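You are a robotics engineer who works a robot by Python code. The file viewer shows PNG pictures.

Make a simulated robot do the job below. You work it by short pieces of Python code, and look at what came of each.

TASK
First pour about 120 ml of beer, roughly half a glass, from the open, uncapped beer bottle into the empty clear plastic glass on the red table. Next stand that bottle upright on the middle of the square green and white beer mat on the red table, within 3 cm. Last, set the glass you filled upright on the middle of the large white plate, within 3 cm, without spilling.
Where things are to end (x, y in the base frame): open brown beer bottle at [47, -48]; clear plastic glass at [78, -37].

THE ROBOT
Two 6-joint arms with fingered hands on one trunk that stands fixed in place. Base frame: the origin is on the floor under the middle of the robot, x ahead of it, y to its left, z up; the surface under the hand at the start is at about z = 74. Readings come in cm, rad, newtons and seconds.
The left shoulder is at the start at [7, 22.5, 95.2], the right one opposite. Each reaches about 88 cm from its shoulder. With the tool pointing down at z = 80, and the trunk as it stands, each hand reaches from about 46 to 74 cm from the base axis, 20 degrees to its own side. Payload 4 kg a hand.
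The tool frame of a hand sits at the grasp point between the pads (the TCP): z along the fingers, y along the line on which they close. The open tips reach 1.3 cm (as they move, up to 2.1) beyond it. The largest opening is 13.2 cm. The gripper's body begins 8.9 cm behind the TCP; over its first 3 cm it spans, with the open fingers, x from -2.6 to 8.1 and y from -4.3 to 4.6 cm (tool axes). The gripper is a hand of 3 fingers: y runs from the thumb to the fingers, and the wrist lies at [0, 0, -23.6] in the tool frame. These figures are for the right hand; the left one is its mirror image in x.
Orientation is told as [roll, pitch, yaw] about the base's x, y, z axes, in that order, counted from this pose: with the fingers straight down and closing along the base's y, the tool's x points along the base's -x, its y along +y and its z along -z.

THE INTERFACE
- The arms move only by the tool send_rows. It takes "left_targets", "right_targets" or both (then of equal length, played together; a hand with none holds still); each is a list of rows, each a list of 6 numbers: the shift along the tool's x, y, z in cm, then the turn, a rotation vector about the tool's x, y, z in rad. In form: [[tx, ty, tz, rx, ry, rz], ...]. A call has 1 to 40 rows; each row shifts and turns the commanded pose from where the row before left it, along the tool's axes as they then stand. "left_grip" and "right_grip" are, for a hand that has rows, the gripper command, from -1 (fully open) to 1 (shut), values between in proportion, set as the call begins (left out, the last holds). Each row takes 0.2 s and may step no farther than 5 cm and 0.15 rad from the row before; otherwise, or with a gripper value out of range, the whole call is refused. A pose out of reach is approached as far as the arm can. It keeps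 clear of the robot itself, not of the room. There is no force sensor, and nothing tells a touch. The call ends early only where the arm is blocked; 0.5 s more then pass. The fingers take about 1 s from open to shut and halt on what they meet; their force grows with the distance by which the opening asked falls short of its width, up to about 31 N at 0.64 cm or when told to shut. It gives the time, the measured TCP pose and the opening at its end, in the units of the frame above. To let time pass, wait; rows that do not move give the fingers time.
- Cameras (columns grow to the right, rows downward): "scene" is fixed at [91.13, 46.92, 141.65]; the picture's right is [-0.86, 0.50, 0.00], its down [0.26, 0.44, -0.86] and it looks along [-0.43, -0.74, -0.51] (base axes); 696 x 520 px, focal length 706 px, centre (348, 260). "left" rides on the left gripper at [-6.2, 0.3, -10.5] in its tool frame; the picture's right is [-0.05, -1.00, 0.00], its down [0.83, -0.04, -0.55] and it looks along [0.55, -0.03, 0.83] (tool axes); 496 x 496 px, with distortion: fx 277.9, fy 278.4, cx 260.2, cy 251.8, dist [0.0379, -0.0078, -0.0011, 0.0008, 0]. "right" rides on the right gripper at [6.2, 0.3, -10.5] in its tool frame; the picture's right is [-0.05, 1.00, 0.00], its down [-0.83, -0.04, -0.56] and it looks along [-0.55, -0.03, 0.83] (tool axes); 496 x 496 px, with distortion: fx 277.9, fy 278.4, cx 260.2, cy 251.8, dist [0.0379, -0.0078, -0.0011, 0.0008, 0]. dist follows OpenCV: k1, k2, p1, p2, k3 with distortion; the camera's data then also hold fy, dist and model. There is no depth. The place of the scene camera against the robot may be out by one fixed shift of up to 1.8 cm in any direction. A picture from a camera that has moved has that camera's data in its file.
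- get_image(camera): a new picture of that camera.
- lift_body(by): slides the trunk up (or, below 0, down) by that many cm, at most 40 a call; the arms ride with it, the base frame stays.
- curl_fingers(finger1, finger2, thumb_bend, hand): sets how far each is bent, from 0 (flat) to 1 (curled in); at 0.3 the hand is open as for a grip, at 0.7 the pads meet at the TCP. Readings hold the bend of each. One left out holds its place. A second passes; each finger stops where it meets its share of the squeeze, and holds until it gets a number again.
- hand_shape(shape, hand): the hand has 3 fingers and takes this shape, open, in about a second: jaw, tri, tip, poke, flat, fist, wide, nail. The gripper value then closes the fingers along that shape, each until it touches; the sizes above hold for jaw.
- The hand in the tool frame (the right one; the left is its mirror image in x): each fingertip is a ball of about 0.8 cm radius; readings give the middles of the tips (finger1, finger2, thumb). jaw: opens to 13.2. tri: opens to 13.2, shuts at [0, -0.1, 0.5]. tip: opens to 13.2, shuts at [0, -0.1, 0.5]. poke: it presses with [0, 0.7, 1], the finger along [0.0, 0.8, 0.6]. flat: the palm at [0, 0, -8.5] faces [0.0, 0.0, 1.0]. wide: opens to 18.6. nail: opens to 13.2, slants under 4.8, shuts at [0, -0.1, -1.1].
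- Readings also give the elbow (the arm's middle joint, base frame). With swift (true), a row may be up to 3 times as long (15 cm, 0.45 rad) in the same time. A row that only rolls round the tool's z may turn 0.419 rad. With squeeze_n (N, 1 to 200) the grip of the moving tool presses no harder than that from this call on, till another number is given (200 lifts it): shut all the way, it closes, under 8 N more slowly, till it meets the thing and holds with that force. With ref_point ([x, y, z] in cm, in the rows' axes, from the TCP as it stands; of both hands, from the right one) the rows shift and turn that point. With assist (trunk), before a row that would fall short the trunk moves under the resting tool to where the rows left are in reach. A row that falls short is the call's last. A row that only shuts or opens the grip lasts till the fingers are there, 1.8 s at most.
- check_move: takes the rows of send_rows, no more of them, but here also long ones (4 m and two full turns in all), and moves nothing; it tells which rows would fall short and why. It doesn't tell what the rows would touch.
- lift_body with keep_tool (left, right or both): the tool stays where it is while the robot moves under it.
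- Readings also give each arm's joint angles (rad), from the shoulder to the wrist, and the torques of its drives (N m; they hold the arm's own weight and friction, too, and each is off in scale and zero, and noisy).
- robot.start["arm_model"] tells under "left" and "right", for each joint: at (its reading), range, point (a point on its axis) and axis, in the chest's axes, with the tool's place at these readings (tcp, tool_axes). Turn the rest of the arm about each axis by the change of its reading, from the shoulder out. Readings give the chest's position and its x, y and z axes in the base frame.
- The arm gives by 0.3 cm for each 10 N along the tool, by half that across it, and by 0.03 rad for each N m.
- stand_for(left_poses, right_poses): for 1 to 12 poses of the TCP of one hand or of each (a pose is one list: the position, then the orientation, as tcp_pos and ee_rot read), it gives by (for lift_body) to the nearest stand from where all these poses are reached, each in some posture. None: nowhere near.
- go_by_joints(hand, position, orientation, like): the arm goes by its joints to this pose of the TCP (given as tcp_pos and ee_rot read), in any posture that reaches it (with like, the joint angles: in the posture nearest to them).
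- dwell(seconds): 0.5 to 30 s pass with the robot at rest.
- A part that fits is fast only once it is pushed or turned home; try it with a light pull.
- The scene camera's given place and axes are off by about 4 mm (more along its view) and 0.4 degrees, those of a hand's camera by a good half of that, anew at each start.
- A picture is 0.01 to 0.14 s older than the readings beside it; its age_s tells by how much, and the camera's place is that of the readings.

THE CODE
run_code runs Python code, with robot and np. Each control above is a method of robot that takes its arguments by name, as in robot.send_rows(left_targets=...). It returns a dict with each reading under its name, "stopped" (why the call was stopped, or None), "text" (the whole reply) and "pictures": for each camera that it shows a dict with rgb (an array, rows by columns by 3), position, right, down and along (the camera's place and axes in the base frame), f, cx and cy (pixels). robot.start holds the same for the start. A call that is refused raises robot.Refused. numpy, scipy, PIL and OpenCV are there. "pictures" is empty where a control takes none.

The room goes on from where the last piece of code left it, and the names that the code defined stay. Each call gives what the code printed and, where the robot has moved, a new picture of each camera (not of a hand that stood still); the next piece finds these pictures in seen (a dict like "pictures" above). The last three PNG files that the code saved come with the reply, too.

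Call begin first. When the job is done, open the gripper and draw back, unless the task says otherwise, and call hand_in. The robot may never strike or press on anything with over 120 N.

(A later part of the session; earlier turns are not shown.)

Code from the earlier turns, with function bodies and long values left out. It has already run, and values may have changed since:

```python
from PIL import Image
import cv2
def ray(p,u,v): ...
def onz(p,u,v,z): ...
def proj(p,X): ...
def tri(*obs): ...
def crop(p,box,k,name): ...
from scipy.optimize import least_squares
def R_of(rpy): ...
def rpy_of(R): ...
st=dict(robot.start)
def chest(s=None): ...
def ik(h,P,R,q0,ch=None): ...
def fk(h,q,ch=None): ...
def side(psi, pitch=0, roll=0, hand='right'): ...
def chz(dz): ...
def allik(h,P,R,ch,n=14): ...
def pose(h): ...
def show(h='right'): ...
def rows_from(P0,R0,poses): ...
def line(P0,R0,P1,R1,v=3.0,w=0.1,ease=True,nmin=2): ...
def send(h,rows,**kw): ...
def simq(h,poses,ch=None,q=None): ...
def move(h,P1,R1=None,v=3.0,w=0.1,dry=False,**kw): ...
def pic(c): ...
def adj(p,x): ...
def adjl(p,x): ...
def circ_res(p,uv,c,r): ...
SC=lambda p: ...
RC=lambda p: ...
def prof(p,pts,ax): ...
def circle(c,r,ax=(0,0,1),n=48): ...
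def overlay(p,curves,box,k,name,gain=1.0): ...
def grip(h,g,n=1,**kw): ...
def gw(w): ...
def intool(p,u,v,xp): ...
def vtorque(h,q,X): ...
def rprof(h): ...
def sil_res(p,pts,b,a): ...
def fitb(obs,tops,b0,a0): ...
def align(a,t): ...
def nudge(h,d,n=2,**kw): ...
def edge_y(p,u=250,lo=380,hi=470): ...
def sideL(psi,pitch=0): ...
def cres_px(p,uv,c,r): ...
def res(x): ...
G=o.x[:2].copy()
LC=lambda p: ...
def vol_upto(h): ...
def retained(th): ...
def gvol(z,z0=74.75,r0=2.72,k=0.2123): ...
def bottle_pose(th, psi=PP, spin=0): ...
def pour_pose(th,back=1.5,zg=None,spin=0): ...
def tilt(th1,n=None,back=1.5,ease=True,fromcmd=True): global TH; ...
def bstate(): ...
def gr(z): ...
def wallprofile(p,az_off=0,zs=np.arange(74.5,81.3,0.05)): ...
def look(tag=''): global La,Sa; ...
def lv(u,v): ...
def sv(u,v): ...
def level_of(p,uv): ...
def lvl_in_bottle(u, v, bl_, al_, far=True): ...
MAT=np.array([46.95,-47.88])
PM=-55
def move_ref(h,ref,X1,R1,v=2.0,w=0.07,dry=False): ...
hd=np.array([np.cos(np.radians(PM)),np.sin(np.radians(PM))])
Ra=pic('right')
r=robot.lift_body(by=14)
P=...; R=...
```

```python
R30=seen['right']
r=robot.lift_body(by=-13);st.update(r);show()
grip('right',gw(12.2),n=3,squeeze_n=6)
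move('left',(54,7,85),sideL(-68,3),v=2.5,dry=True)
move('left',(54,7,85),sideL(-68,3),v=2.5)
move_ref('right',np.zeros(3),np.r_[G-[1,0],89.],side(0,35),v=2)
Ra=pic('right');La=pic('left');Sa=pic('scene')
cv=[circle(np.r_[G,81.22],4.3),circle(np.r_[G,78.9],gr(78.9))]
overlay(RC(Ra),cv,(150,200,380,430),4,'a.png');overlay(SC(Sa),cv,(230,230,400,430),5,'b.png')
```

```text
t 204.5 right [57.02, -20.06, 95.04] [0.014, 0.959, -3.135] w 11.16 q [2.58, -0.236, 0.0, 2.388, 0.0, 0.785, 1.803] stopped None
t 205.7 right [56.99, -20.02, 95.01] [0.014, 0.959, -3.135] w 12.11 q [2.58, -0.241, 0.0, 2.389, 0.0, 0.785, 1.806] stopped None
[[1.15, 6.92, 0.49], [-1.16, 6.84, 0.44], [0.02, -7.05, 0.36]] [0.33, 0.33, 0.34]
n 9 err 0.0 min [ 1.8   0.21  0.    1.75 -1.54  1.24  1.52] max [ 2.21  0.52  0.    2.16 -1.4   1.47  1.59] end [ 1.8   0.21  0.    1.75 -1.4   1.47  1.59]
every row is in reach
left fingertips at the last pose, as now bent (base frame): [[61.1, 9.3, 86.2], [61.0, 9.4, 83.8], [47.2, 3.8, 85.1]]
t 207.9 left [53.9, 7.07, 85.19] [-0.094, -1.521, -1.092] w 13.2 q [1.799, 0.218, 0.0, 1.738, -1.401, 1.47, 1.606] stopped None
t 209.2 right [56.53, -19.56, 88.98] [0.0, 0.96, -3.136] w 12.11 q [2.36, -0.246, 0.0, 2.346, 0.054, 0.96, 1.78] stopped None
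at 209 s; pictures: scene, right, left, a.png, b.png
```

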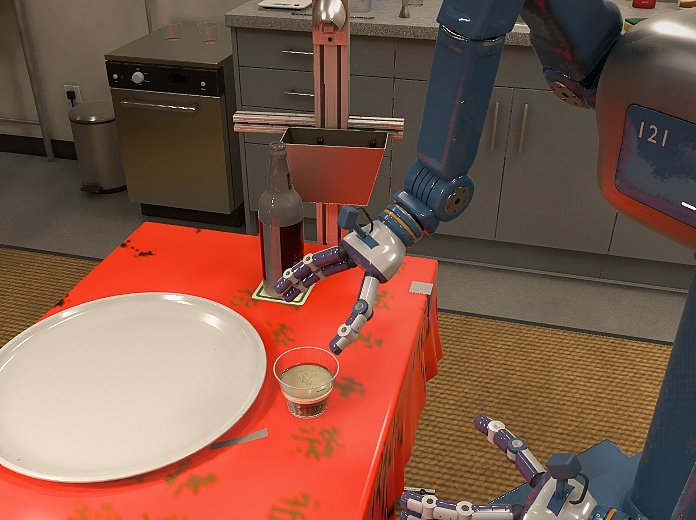

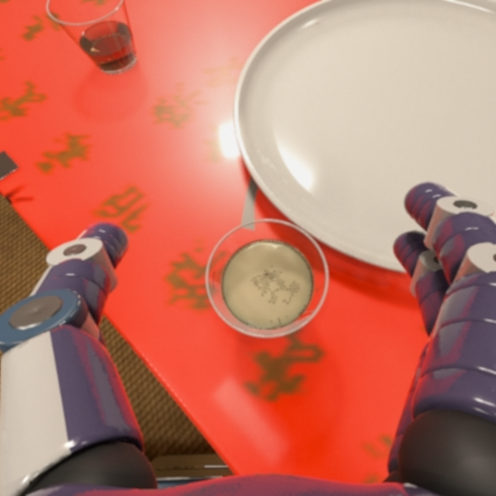

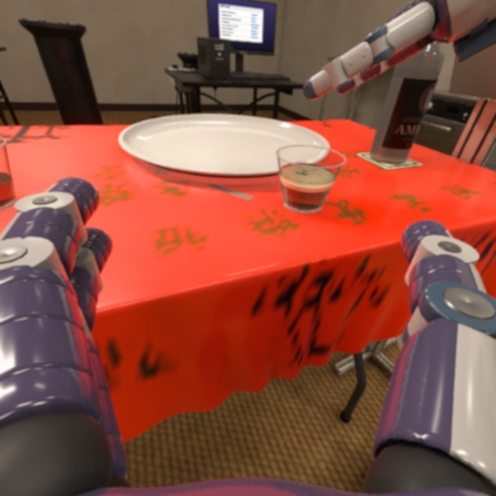

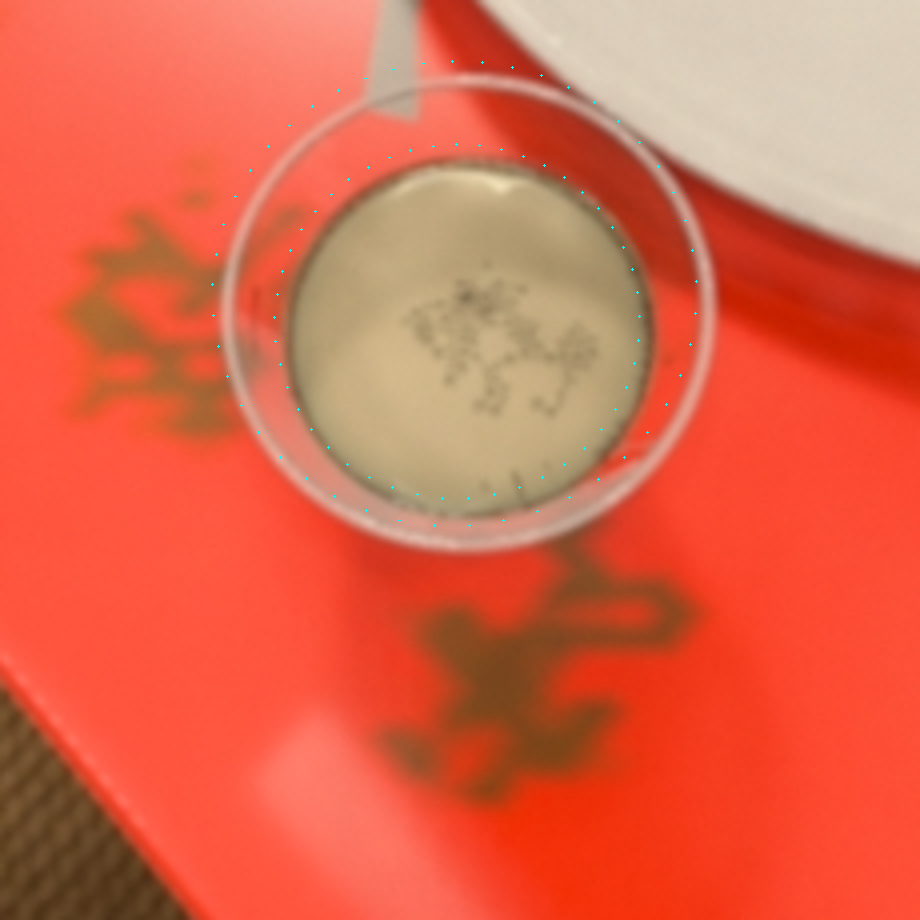

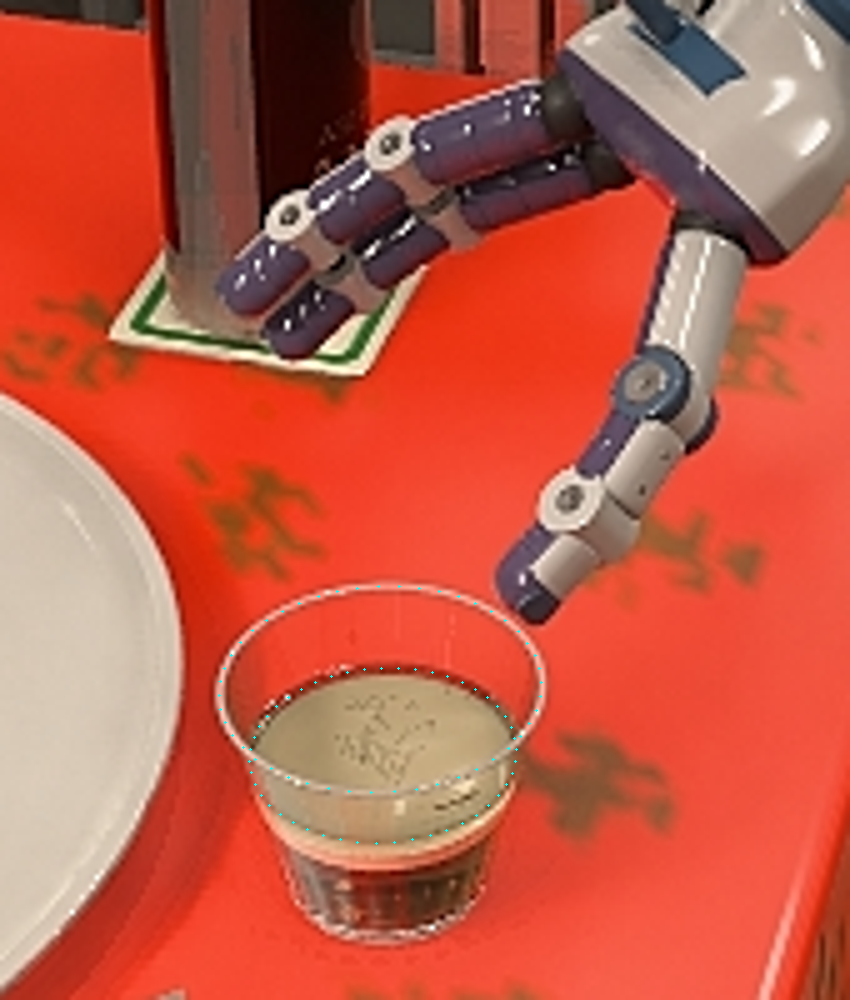

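```python
rimH=np.array([(470,80),(228,310),(711,305),(468,545),(300,145),(640,143),(297,478),(640,475)])/4+[150,200]
o=least_squares(lambda y:circ_res(RC(Ra),rimH,np.r_[y[:2],81.22],y[2]),[57,-19.7,4.3]);print(o.x,o.fun)
G2=0.75*o.x[:2]+0.25*G
RG=side(0,35)
PG=np.r_[G2,78.6]-0.4*RG[:,2]
move_ref('right',np.zeros(3),PG+[0,0,4.0],RG,v=1.5)
move_ref('right',np.zeros(3),PG,RG,v=1.0)
Ra=pic('right');La=pic('left');Sa=pic('scene')
crop(La,(240,90,400,230),6,'a.png');crop(Sa,(250,290,400,440),6,'b.png')
```

```text
[ 57.03 -19.83   4.26] [-0.04 -0.01 -0.   -0.    0.01  0.04  0.02 -0.02]
t 210.9 right [56.61, -19.69, 82.71] [-0.003, 0.961, 3.135] w 12.11 q [2.133, -0.192, 0.0, 2.234, 0.093, 1.077, 1.707] stopped None
t 212.6 right [56.87, -19.79, 78.97] [-0.003, 0.961, 3.135] w 12.11 q [2.002, -0.161, 0.0, 2.149, 0.098, 1.122, 1.67] stopped None
at 213 s; pictures: scene, right, a.png, b.png
```

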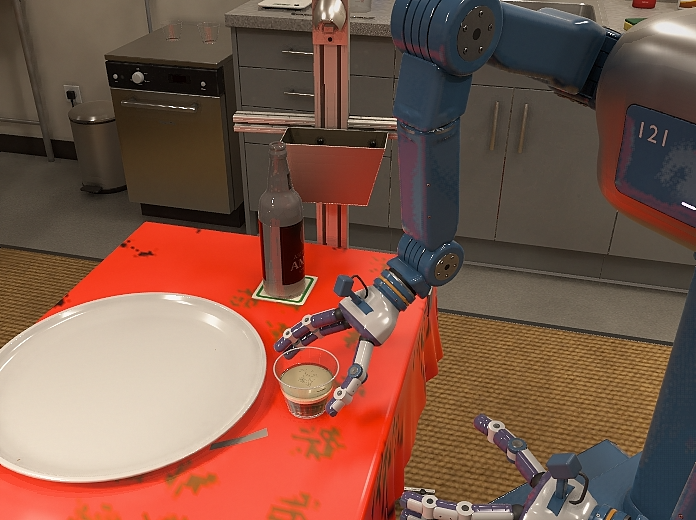

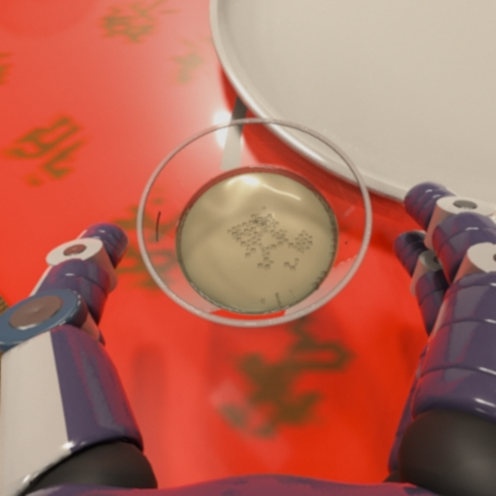

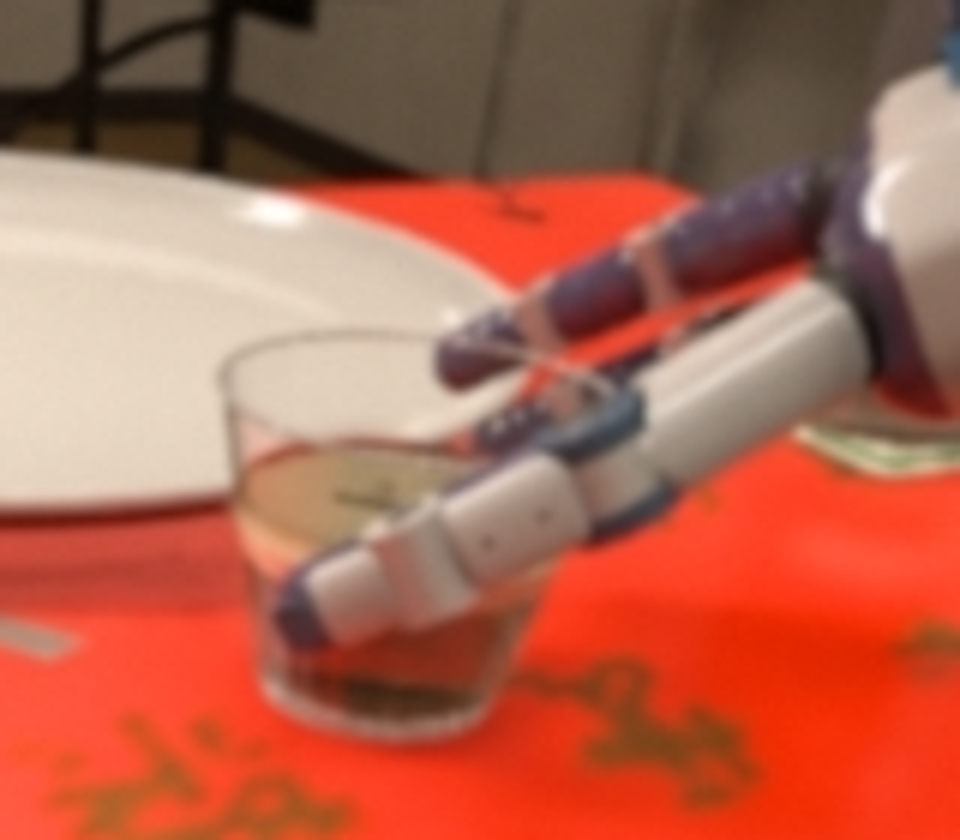

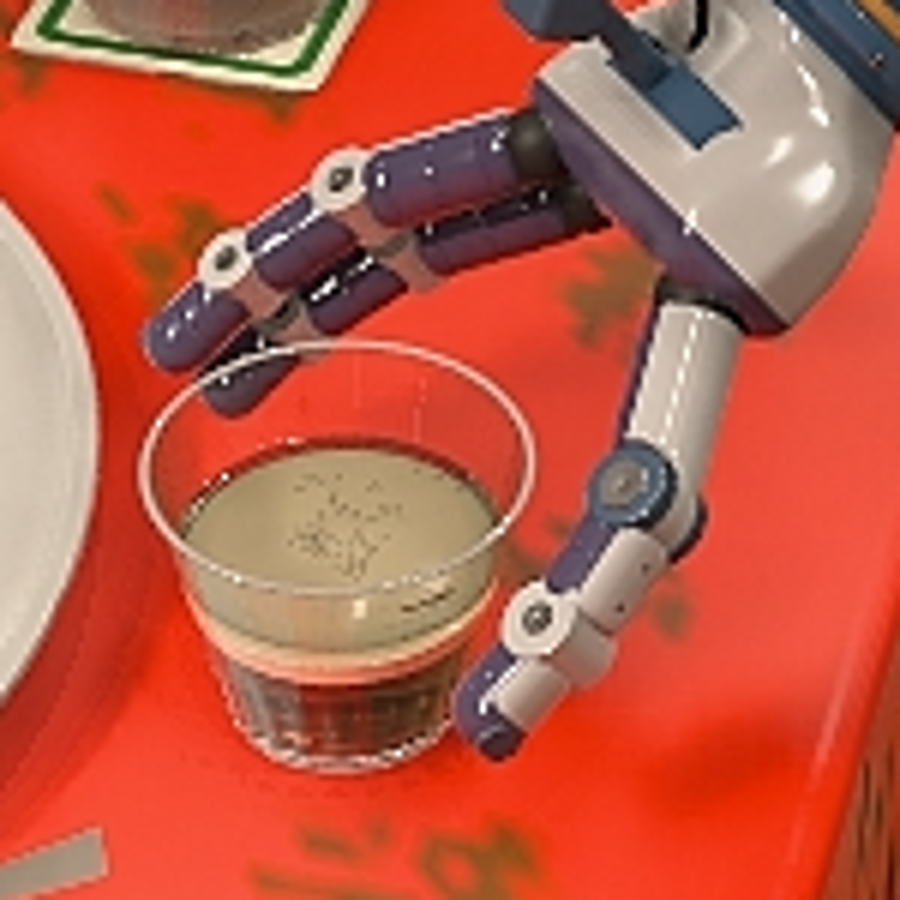

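```python
def find_rim(p,c0,r0=4.28,search=7):
    # refine the rim along normals: brightest thin ridge
    C=proj(p,circle(c0,r0,n=73))[:-1];cen=proj(p,c0)[0];g=p['rgb'].astype(np.float32)[:,:,2];pts=[]
    for q in C:
        n=(q-cen)/np.linalg.norm(q-cen);s=np.arange(-search-3,search+3.01,0.5);uv=(q+np.outer(s,n)-0.5).astype(np.float32)
        v=cv2.remap(g,uv[:,0][None],uv[:,1][None],cv2.INTER_LINEAR)[0];rd=np.abs(2*v[6:-6]-v[:-12]-v[12:])-np.abs(v[:-12]-v[12:])
        i=np.argmax(rd)
        if rd[i]>20: pts.append(q+s[6+i]*n)
    return np.array(pts)
def fit_rim(p,c0,search=7):
    pts=find_rim(p,c0,search=search)
    o=least_squares(lambda y:circ_res(p,pts,y,4.28),c0,loss='soft_l1',f_scale=0.05);return o.x,len(pts),np.median(np.abs(o.fun))
c,n,e=fit_rim(RC(Ra),np.r_[G2,81.22]);print(c,n,e)
P,R=pose('right');print([P+R@np.array(t) for t in st['right_fingertips']])
grip('right',gw(9.0),n=4,squeeze_n=5)
P,R=pose('right');print([P+R@np.array(t) for t in st['right_fingertips']])
```

```text
[ 57.18 -19.79  81.  ] 71 0.02955779998045216
[array([ 57.9 , -26.72,  79.62]), array([ 56.54, -26.63,  77.76]), array([ 57.21, -12.74,  78.79])]
t 214.3 right [56.86, -19.76, 79.0] [-0.001, 0.961, 3.137] w 8.94 q [2.002, -0.162, 0.0, 2.149, 0.098, 1.122, 1.67] stopped None
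[[1.22, 5.21, 0.49], [-1.14, 5.22, 0.49], [-0.01, -5.38, 0.51]] [0.43, 0.43, 0.43]
[array([ 57.94, -24.97,  79.72]), array([ 56.59, -24.98,  77.78]), array([ 57.29, -14.38,  78.7 ])]
at 214 s; pictures: scene, right
```

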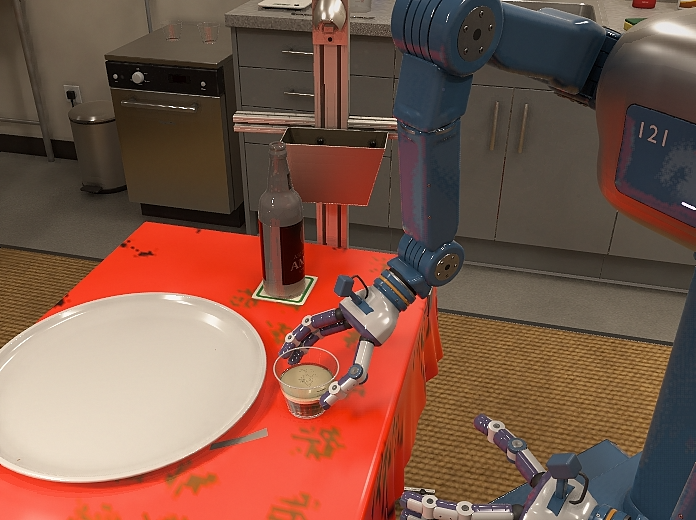

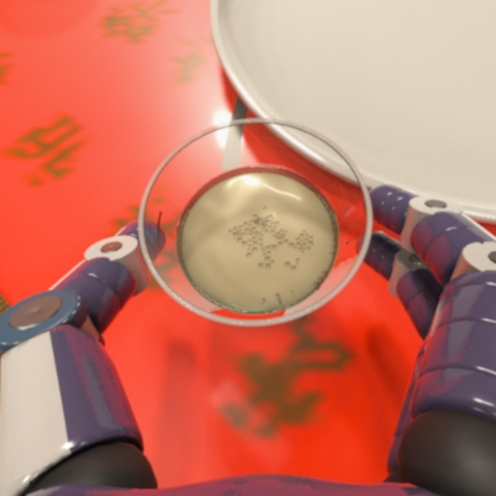

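```python
Rb=seen['right']
grip('right',1.0,n=1,squeeze_n=5)
grip('right',1.0,n=4,squeeze_n=5)
Ra=pic('right');La=pic('left');Sa=pic('scene')
c,n,e=fit_rim(RC(Ra),np.r_[57.18,-19.79,81.0]);print(c,n,e)
crop(La,(240,90,400,230),6,'a.png');crop(Sa,(250,290,400,440),6,'b.png')
```

```text
t 215.6 right [56.86, -19.77, 79.0] [-0.003, 0.961, 3.137] w 7.41 q [2.002, -0.162, 0.0, 2.149, 0.098, 1.122, 1.67] stopped None
[[1.21, 4.51, 0.5], [-1.12, 3.77, 0.51], [-0.03, -5.2, 0.57]] [0.48, 0.51, 0.45]
t 216.6 right [56.87, -19.76, 78.99] [0.002, 0.96, 3.139] w 7.11 q [2.002, -0.162, 0.0, 2.149, 0.099, 1.122, 1.67] stopped None
[[1.16, 4.24, 0.53], [-1.12, 3.77, 0.51], [0.04, -4.75, 0.48]] [0.49, 0.52, 0.47]
[ 57.26 -19.68  80.9 ] 70 0.024629868117717724
at 217 s; pictures: scene, right, a.png, b.png
```

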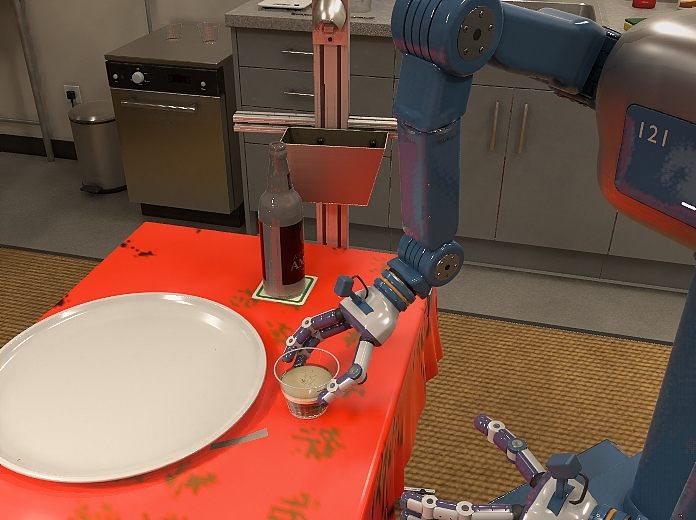

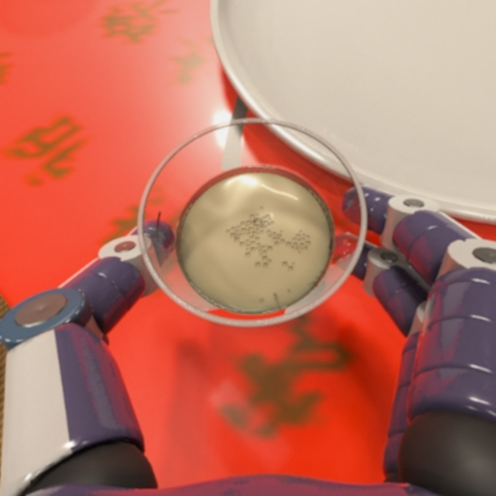

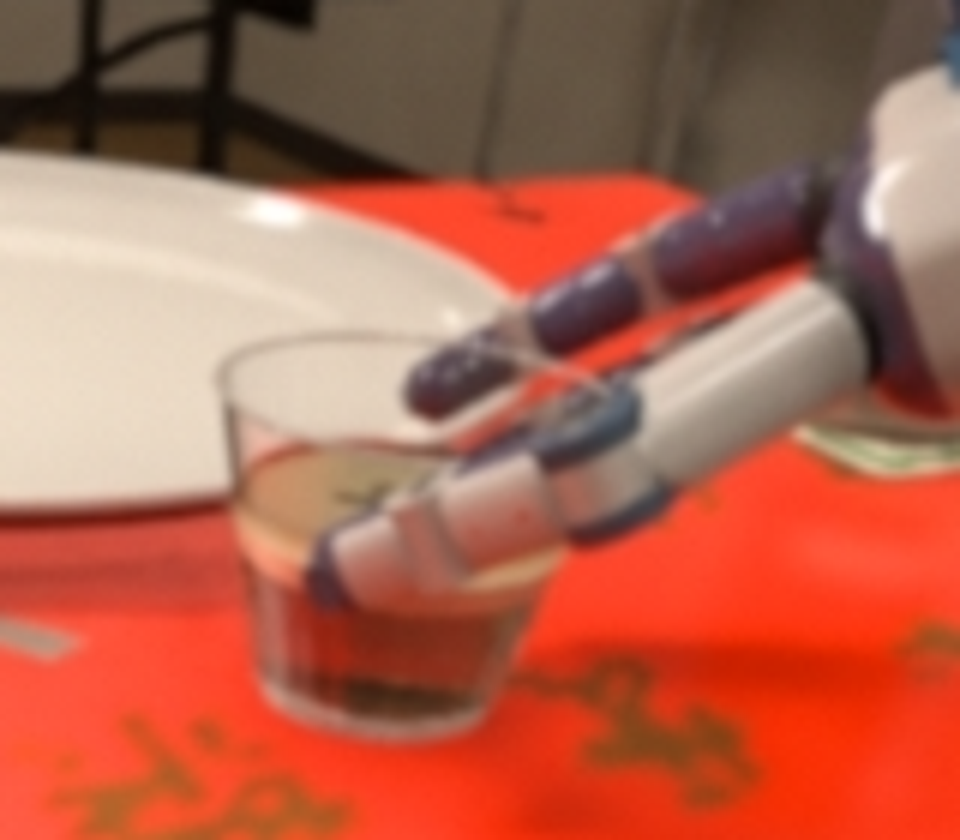

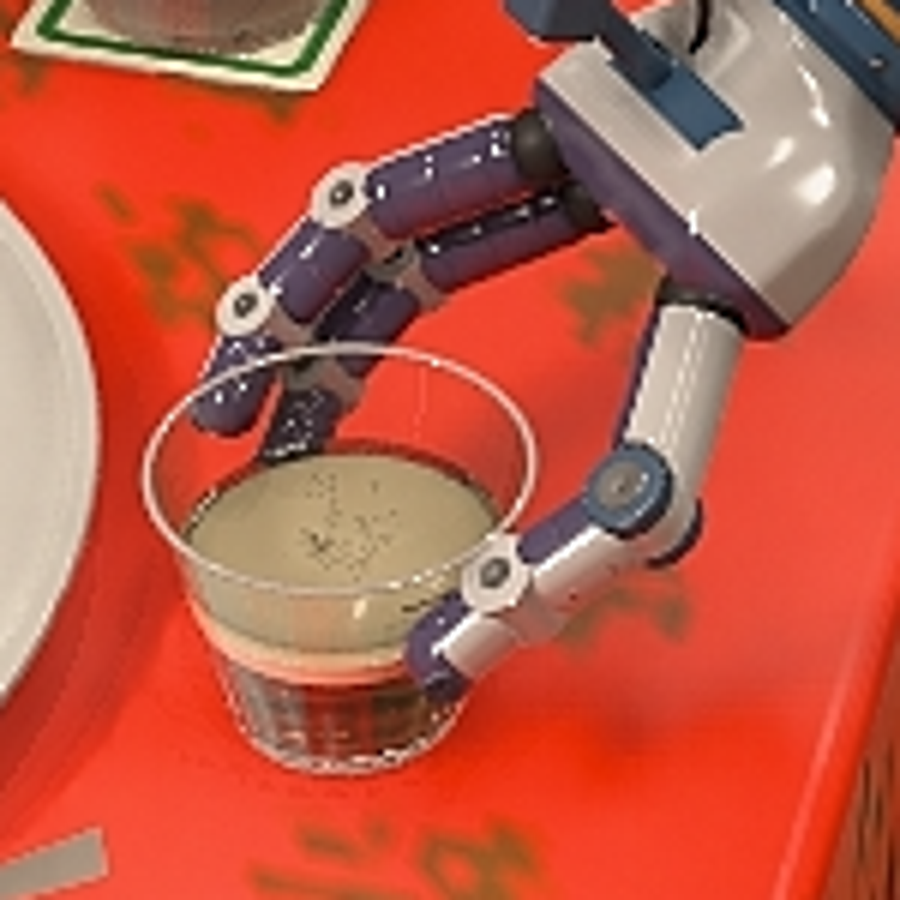

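```python
r=robot.dwell(seconds=1.0);st.update(r);print(st['right_fingertips'],st['right_grip_width'])
Ra=pic('right');P,R=pose('right');c,n,e=fit_rim(RC(Ra),np.r_[57.26,-19.68,80.9]);cl0=R.T@(c-P);print(cl0,n,e);Pgl=P.copy()
nudge('right',[0,0,1.0],n=5)
r=robot.dwell(seconds=1.0);st.update(r);print(st['right_fingertips'],st['right_grip_width'])
Ra=pic('right');La=pic('left');Sa=pic('scene');P,R=pose('right');c,n,e=fit_rim(RC(Ra),P+R@cl0,10);print(R.T@(c-P),n,e);show()
crop(La,(240,90,400,230),6,'a.png');crop(Sa,(250,290,400,440),6,'b.png')
```

```text
[[1.14, 4.29, 0.6], [-1.12, 3.77, 0.51], [0.04, -4.75, 0.48]] 7.1
[ 1.78 -0.09 -0.76] 70 0.025998238173461363
[[1.26, 4.22, 0.69], [-1.12, 3.77, 0.51], [0.04, -4.75, 0.48]] 7.06
[ 1.71 -0.3  -0.73] 72 0.025075120759756153
t 219.9 right [56.86, -19.71, 79.78] [-0.001, 0.961, 3.136] w 7.06 q [2.03, -0.173, 0.0, 2.166, 0.099, 1.11, 1.679] stopped None
at 220 s; pictures: scene, right, a.png, b.png
```

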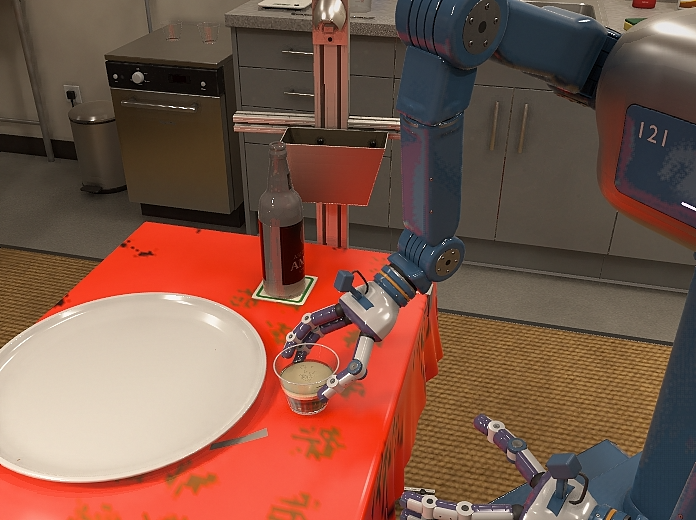

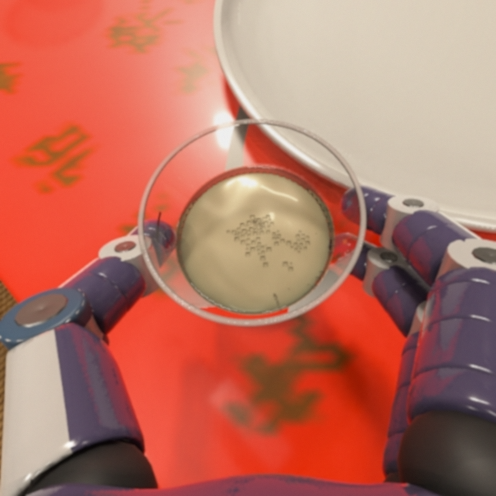

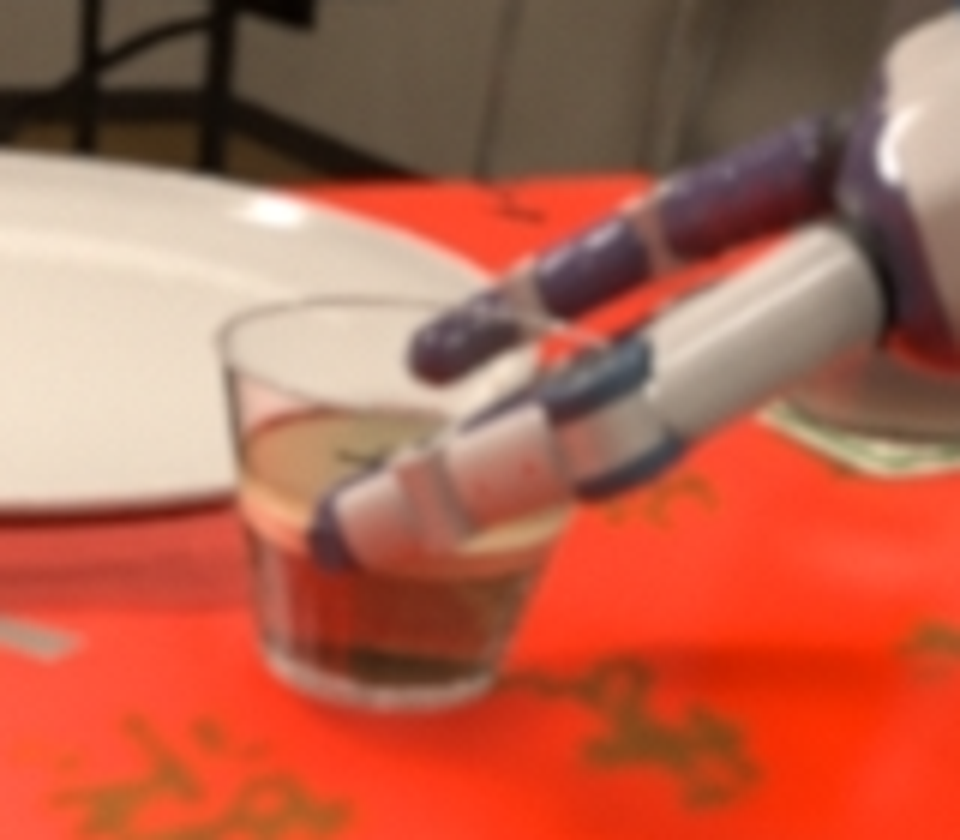

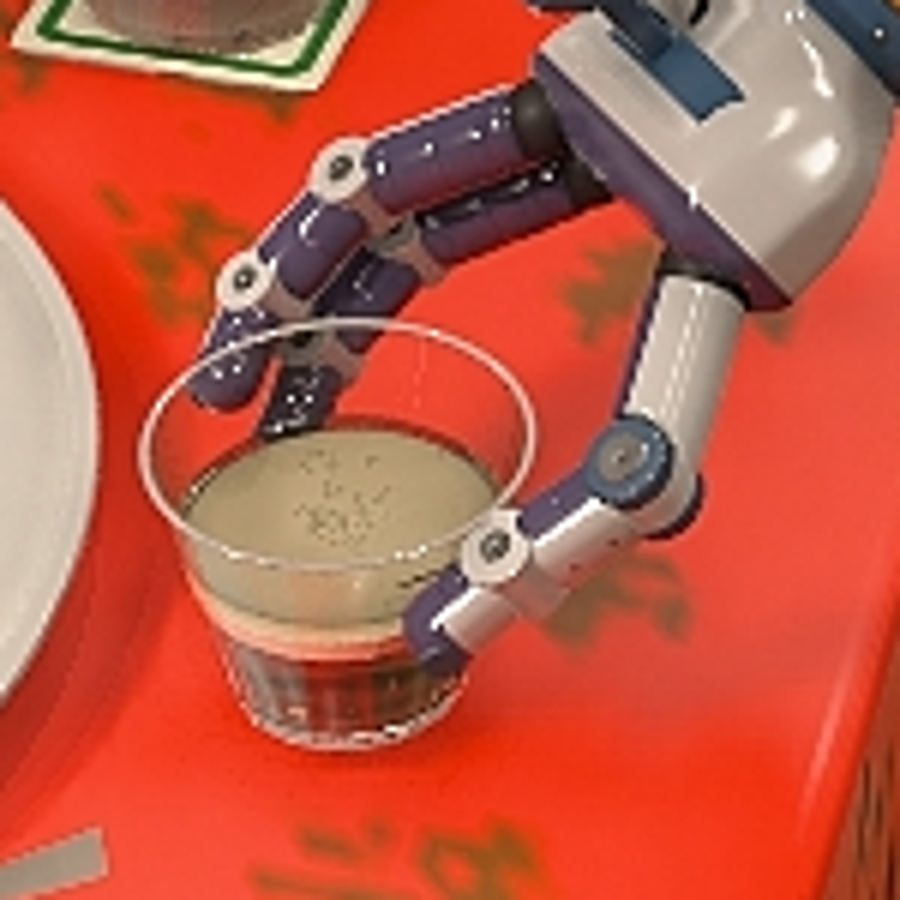

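```python
gl=RG.T@(np.array([57.25,-19.7,74.44])-np.array([56.86,-19.75,78.93]));print(gl)
PL_=np.array([77.9,-37.0]);RP=side(-10,35)
P,R=pose('right')
move_ref('right',gl,np.r_[(P+R@gl)[:2],79.5],RG,v=0.8)
Ra=pic('right');P,R=pose('right');c,n,e=fit_rim(RC(Ra),P+R@cl0,10);print(R.T@(c-P),n,e)
move_ref('right',gl,np.r_[PL_,79.0],RP,v=1.25,w=0.03)
Ra=pic('right');La=pic('left');Sa=pic('scene');P,R=pose('right');c,n,e=fit_rim(RC(Ra),P+R@cl0,10);print(R.T@(c-P),n,e,c)
crop(La,(160,50,340,190),6,'a.png');crop(Sa,(0,240,280,490),4,'b.png')
```

```text
[-3.45 -0.05  2.89]
t 221.9 right [56.75, -19.74, 84.16] [0.0, 0.958, -3.137] w 7.06 q [2.182, -0.183, 0.0, 2.258, 0.072, 1.049, 1.705] stopped None
[ 1.63 -0.19 -0.64] 72 0.022174304334948047
t 229.6 right [77.62, -36.99, 83.47] [-0.002, 0.96, 2.963] w 7.06 q [1.95, 0.271, 0.0, 1.365, -0.028, 0.403, 1.475] stopped None
[ 1.78  0.05 -0.46] 67 0.09801478143726072 [ 78.24 -37.15  85.19]
at 230 s; pictures: scene, right, a.png, b.png
```

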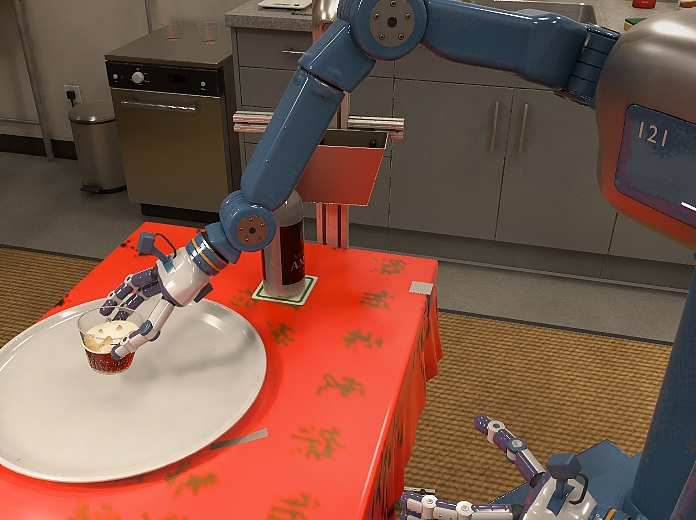

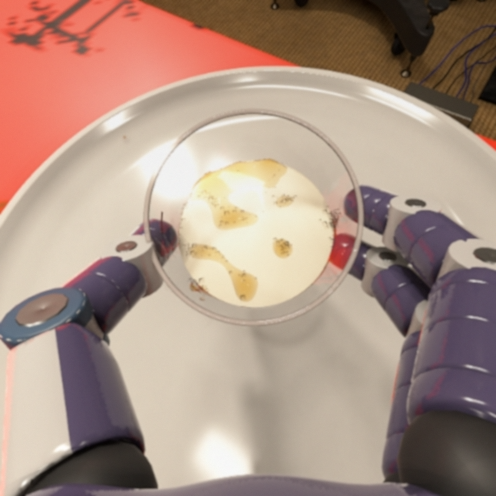

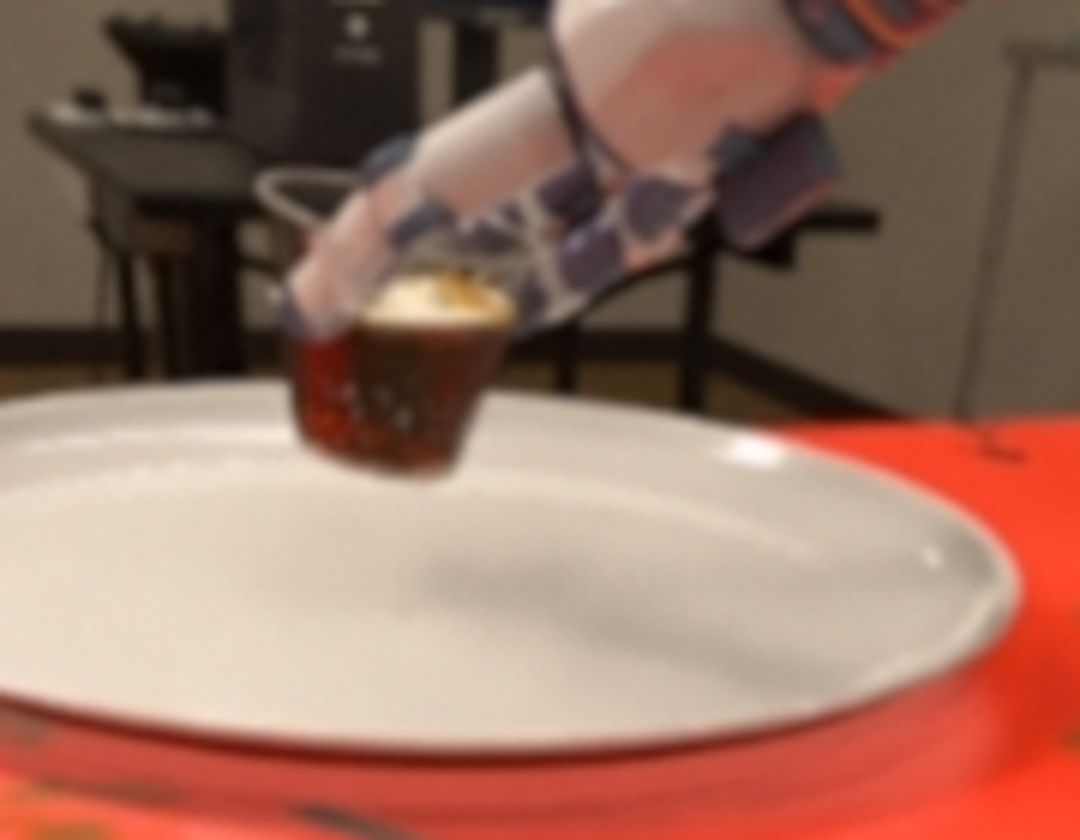

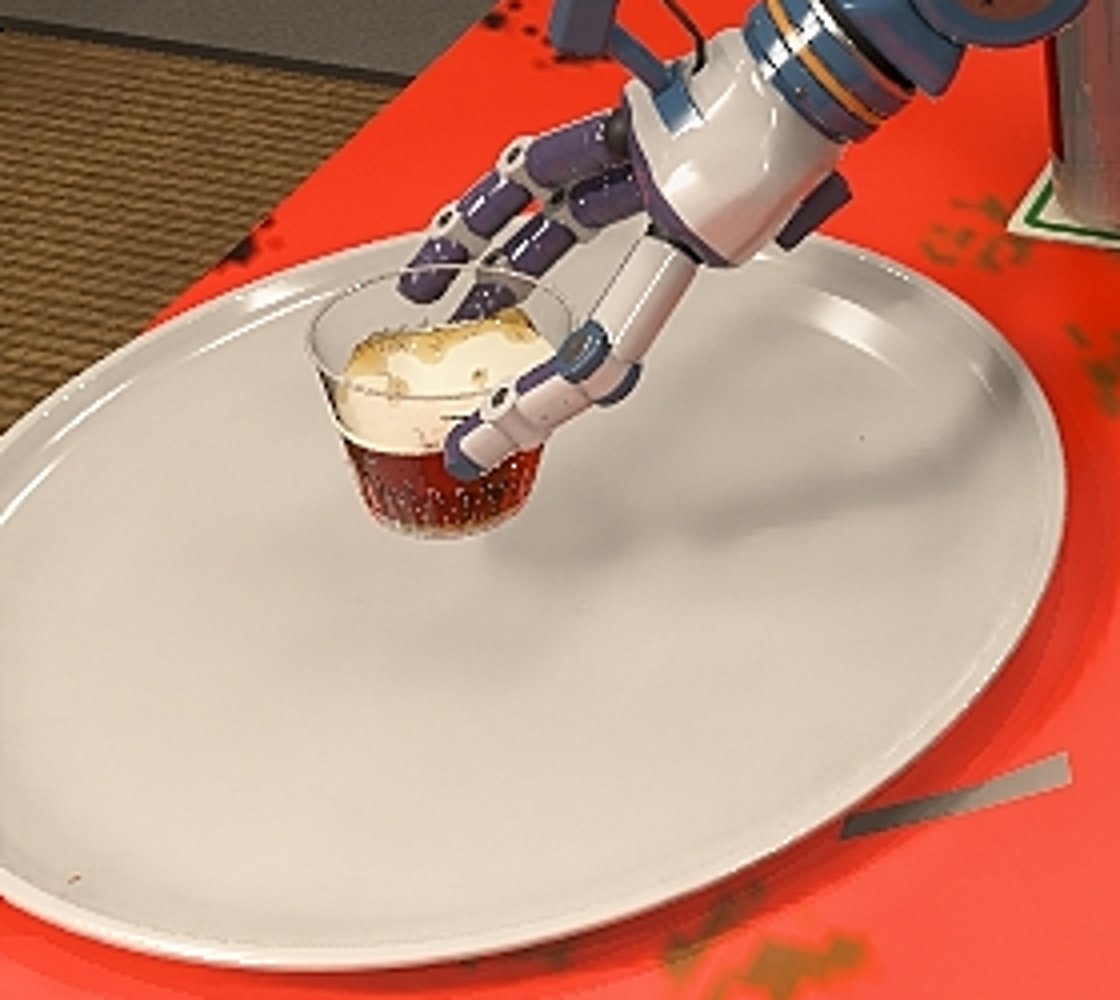

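```python
r=robot.dwell(seconds=3.0);st.update(r);show();print(st['right_fingertips'])
Ra=pic('right');La=pic('left');Sa=pic('scene');P,R=pose('right');c,n,e=fit_rim(RC(Ra),P+R@cl0,14);print(R.T@(c-P),n,e,c)
b=P+R@gl
cv=[circle(b,2.76,n=24),circle(b+[0,0,6.78],4.29,n=24)]
overlay(LC(La),cv,(190,65,270,140),12,'a.png');overlay(SC(Sa),cv,(65,290,165,385),10,'b.png');overlay(RC(Ra),cv,(120,90,390,350),4,'c.png')
```

```text
t 235.3 right [77.61, -36.98, 83.46] [-0.002, 0.96, 2.963] w 7.17 q [1.95, 0.271, 0.0, 1.367, -0.028, 0.403, 1.475] stopped None
[[1.17, 4.38, 0.6], [-1.27, 3.75, 0.52], [0.04, -4.75, 0.48]]
[ 1.61  0.02 -0.08] 64 0.0771518808000029 [ 78.45 -37.15  84.83]
at 236 s; pictures: scene, a.png, b.png, c.png
```

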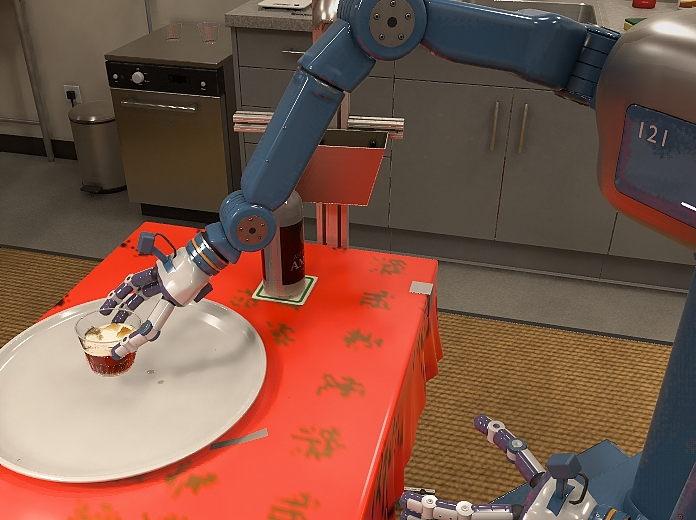

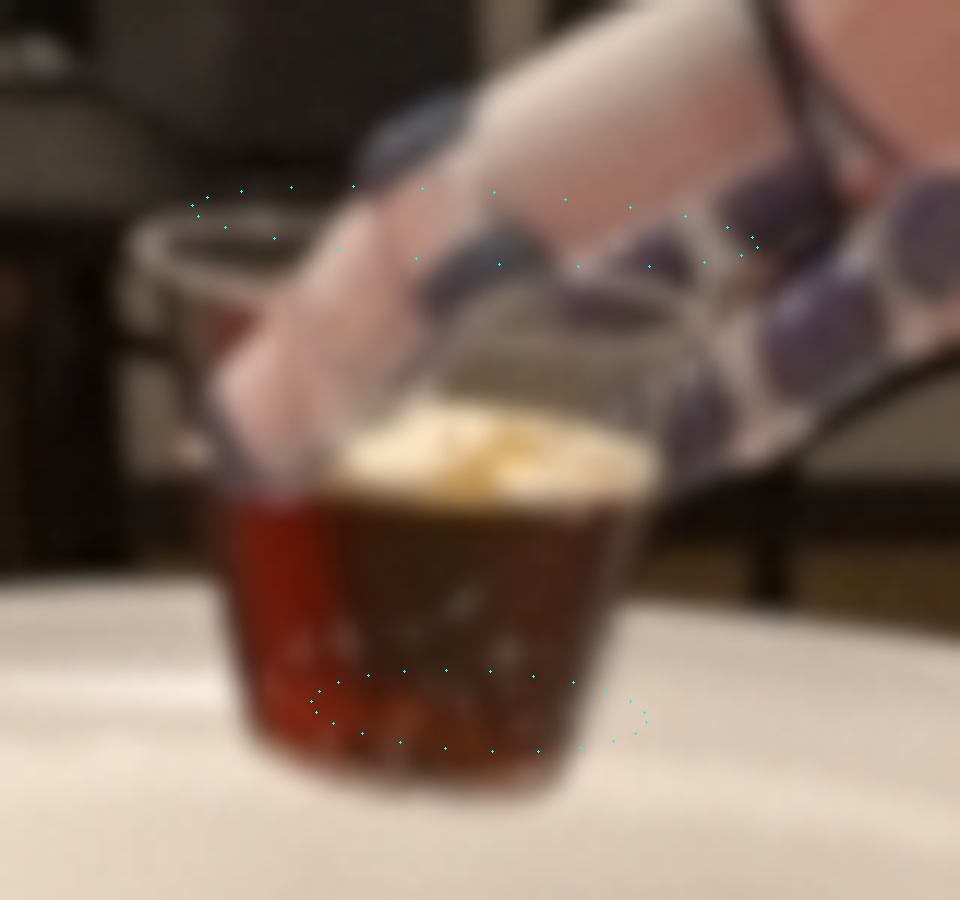

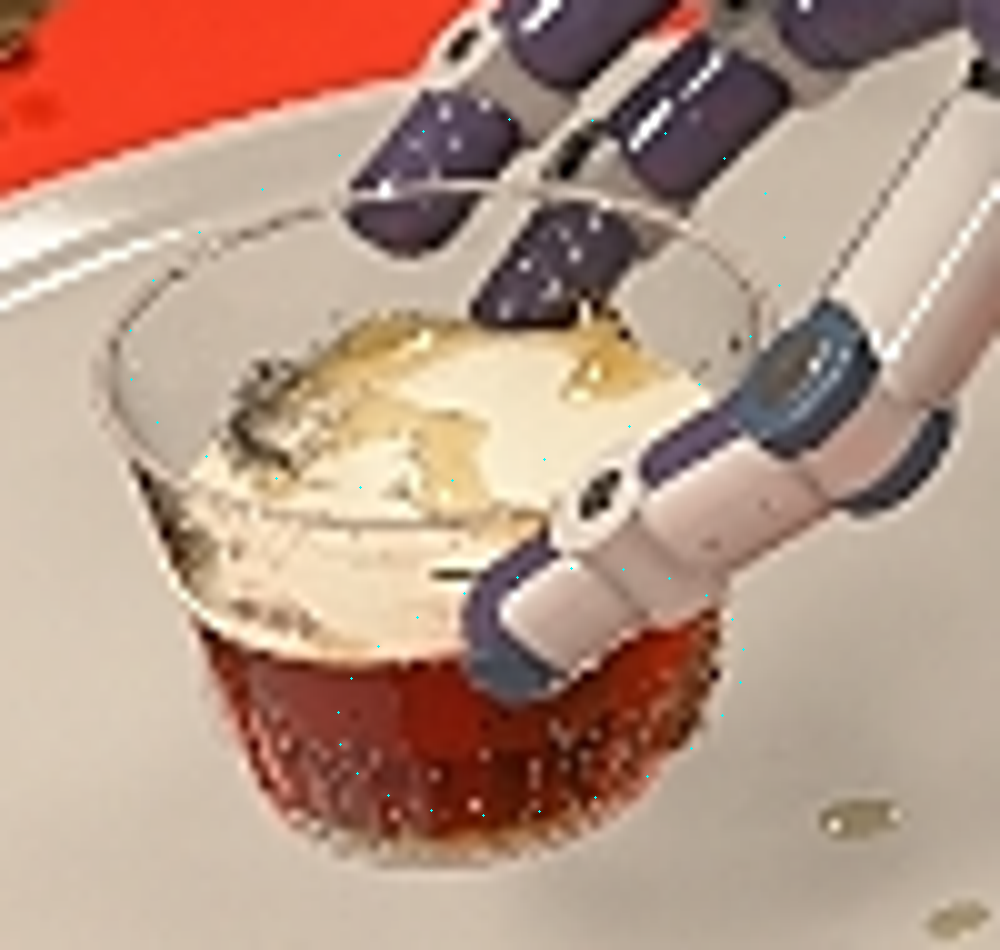

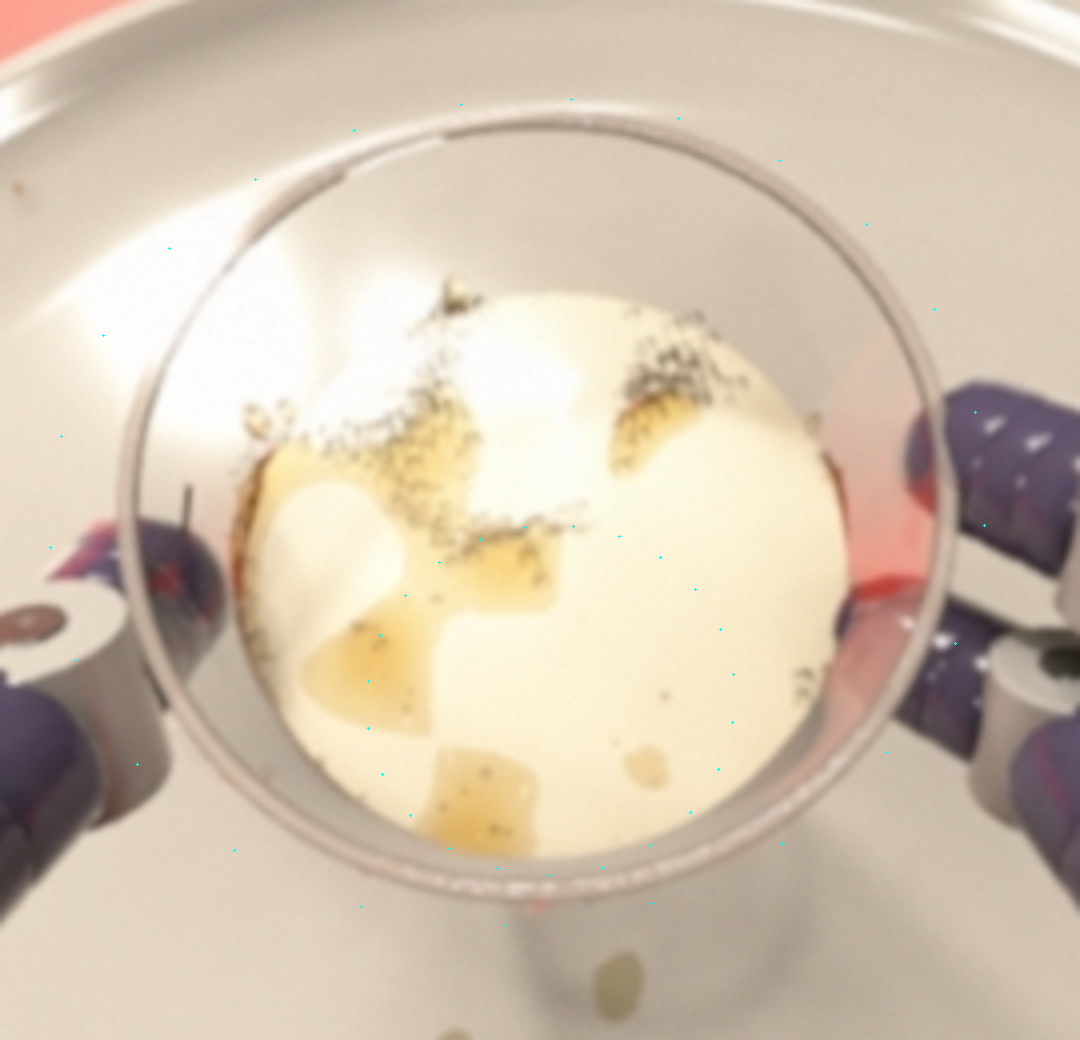

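```python
P,R=pose('right')
ps=line(P,R,P+[-0.5,0.05,-2.7],R,v=0.9)
ps+=line(*ps[-1],P+[-0.5,0.05,-3.35],R,v=0.22,ease=False)
send('right',rows_from(P,R,ps));show();print(st['right_joint torques'])
Ra=pic('right');La=pic('left');Sa=pic('scene');P,R=pose('right');c,n,e=fit_rim(RC(Ra),P+R@[1.6,0,-0.1],14);print(R.T@(c-P),n,e,c)
crop(La,(180,80,290,180),9,'a.png');crop(Sa,(65,300,185,410),9,'b.png')
```

```text
t 239.9 right [77.03, -36.92, 80.44] [0.001, 0.966, 2.965] w 7.17 q [1.868, 0.262, 0.0, 1.326, -0.051, 0.447, 1.515] stopped None
[17.25, 0.68, -0.68, -3.36, 0.29, 0.04, -0.44]
[ 1.4  -0.02  0.48] 68 0.03537406010687638 [ 78.21 -37.11  81.32]
at 240 s; pictures: scene, right, a.png, b.png
```

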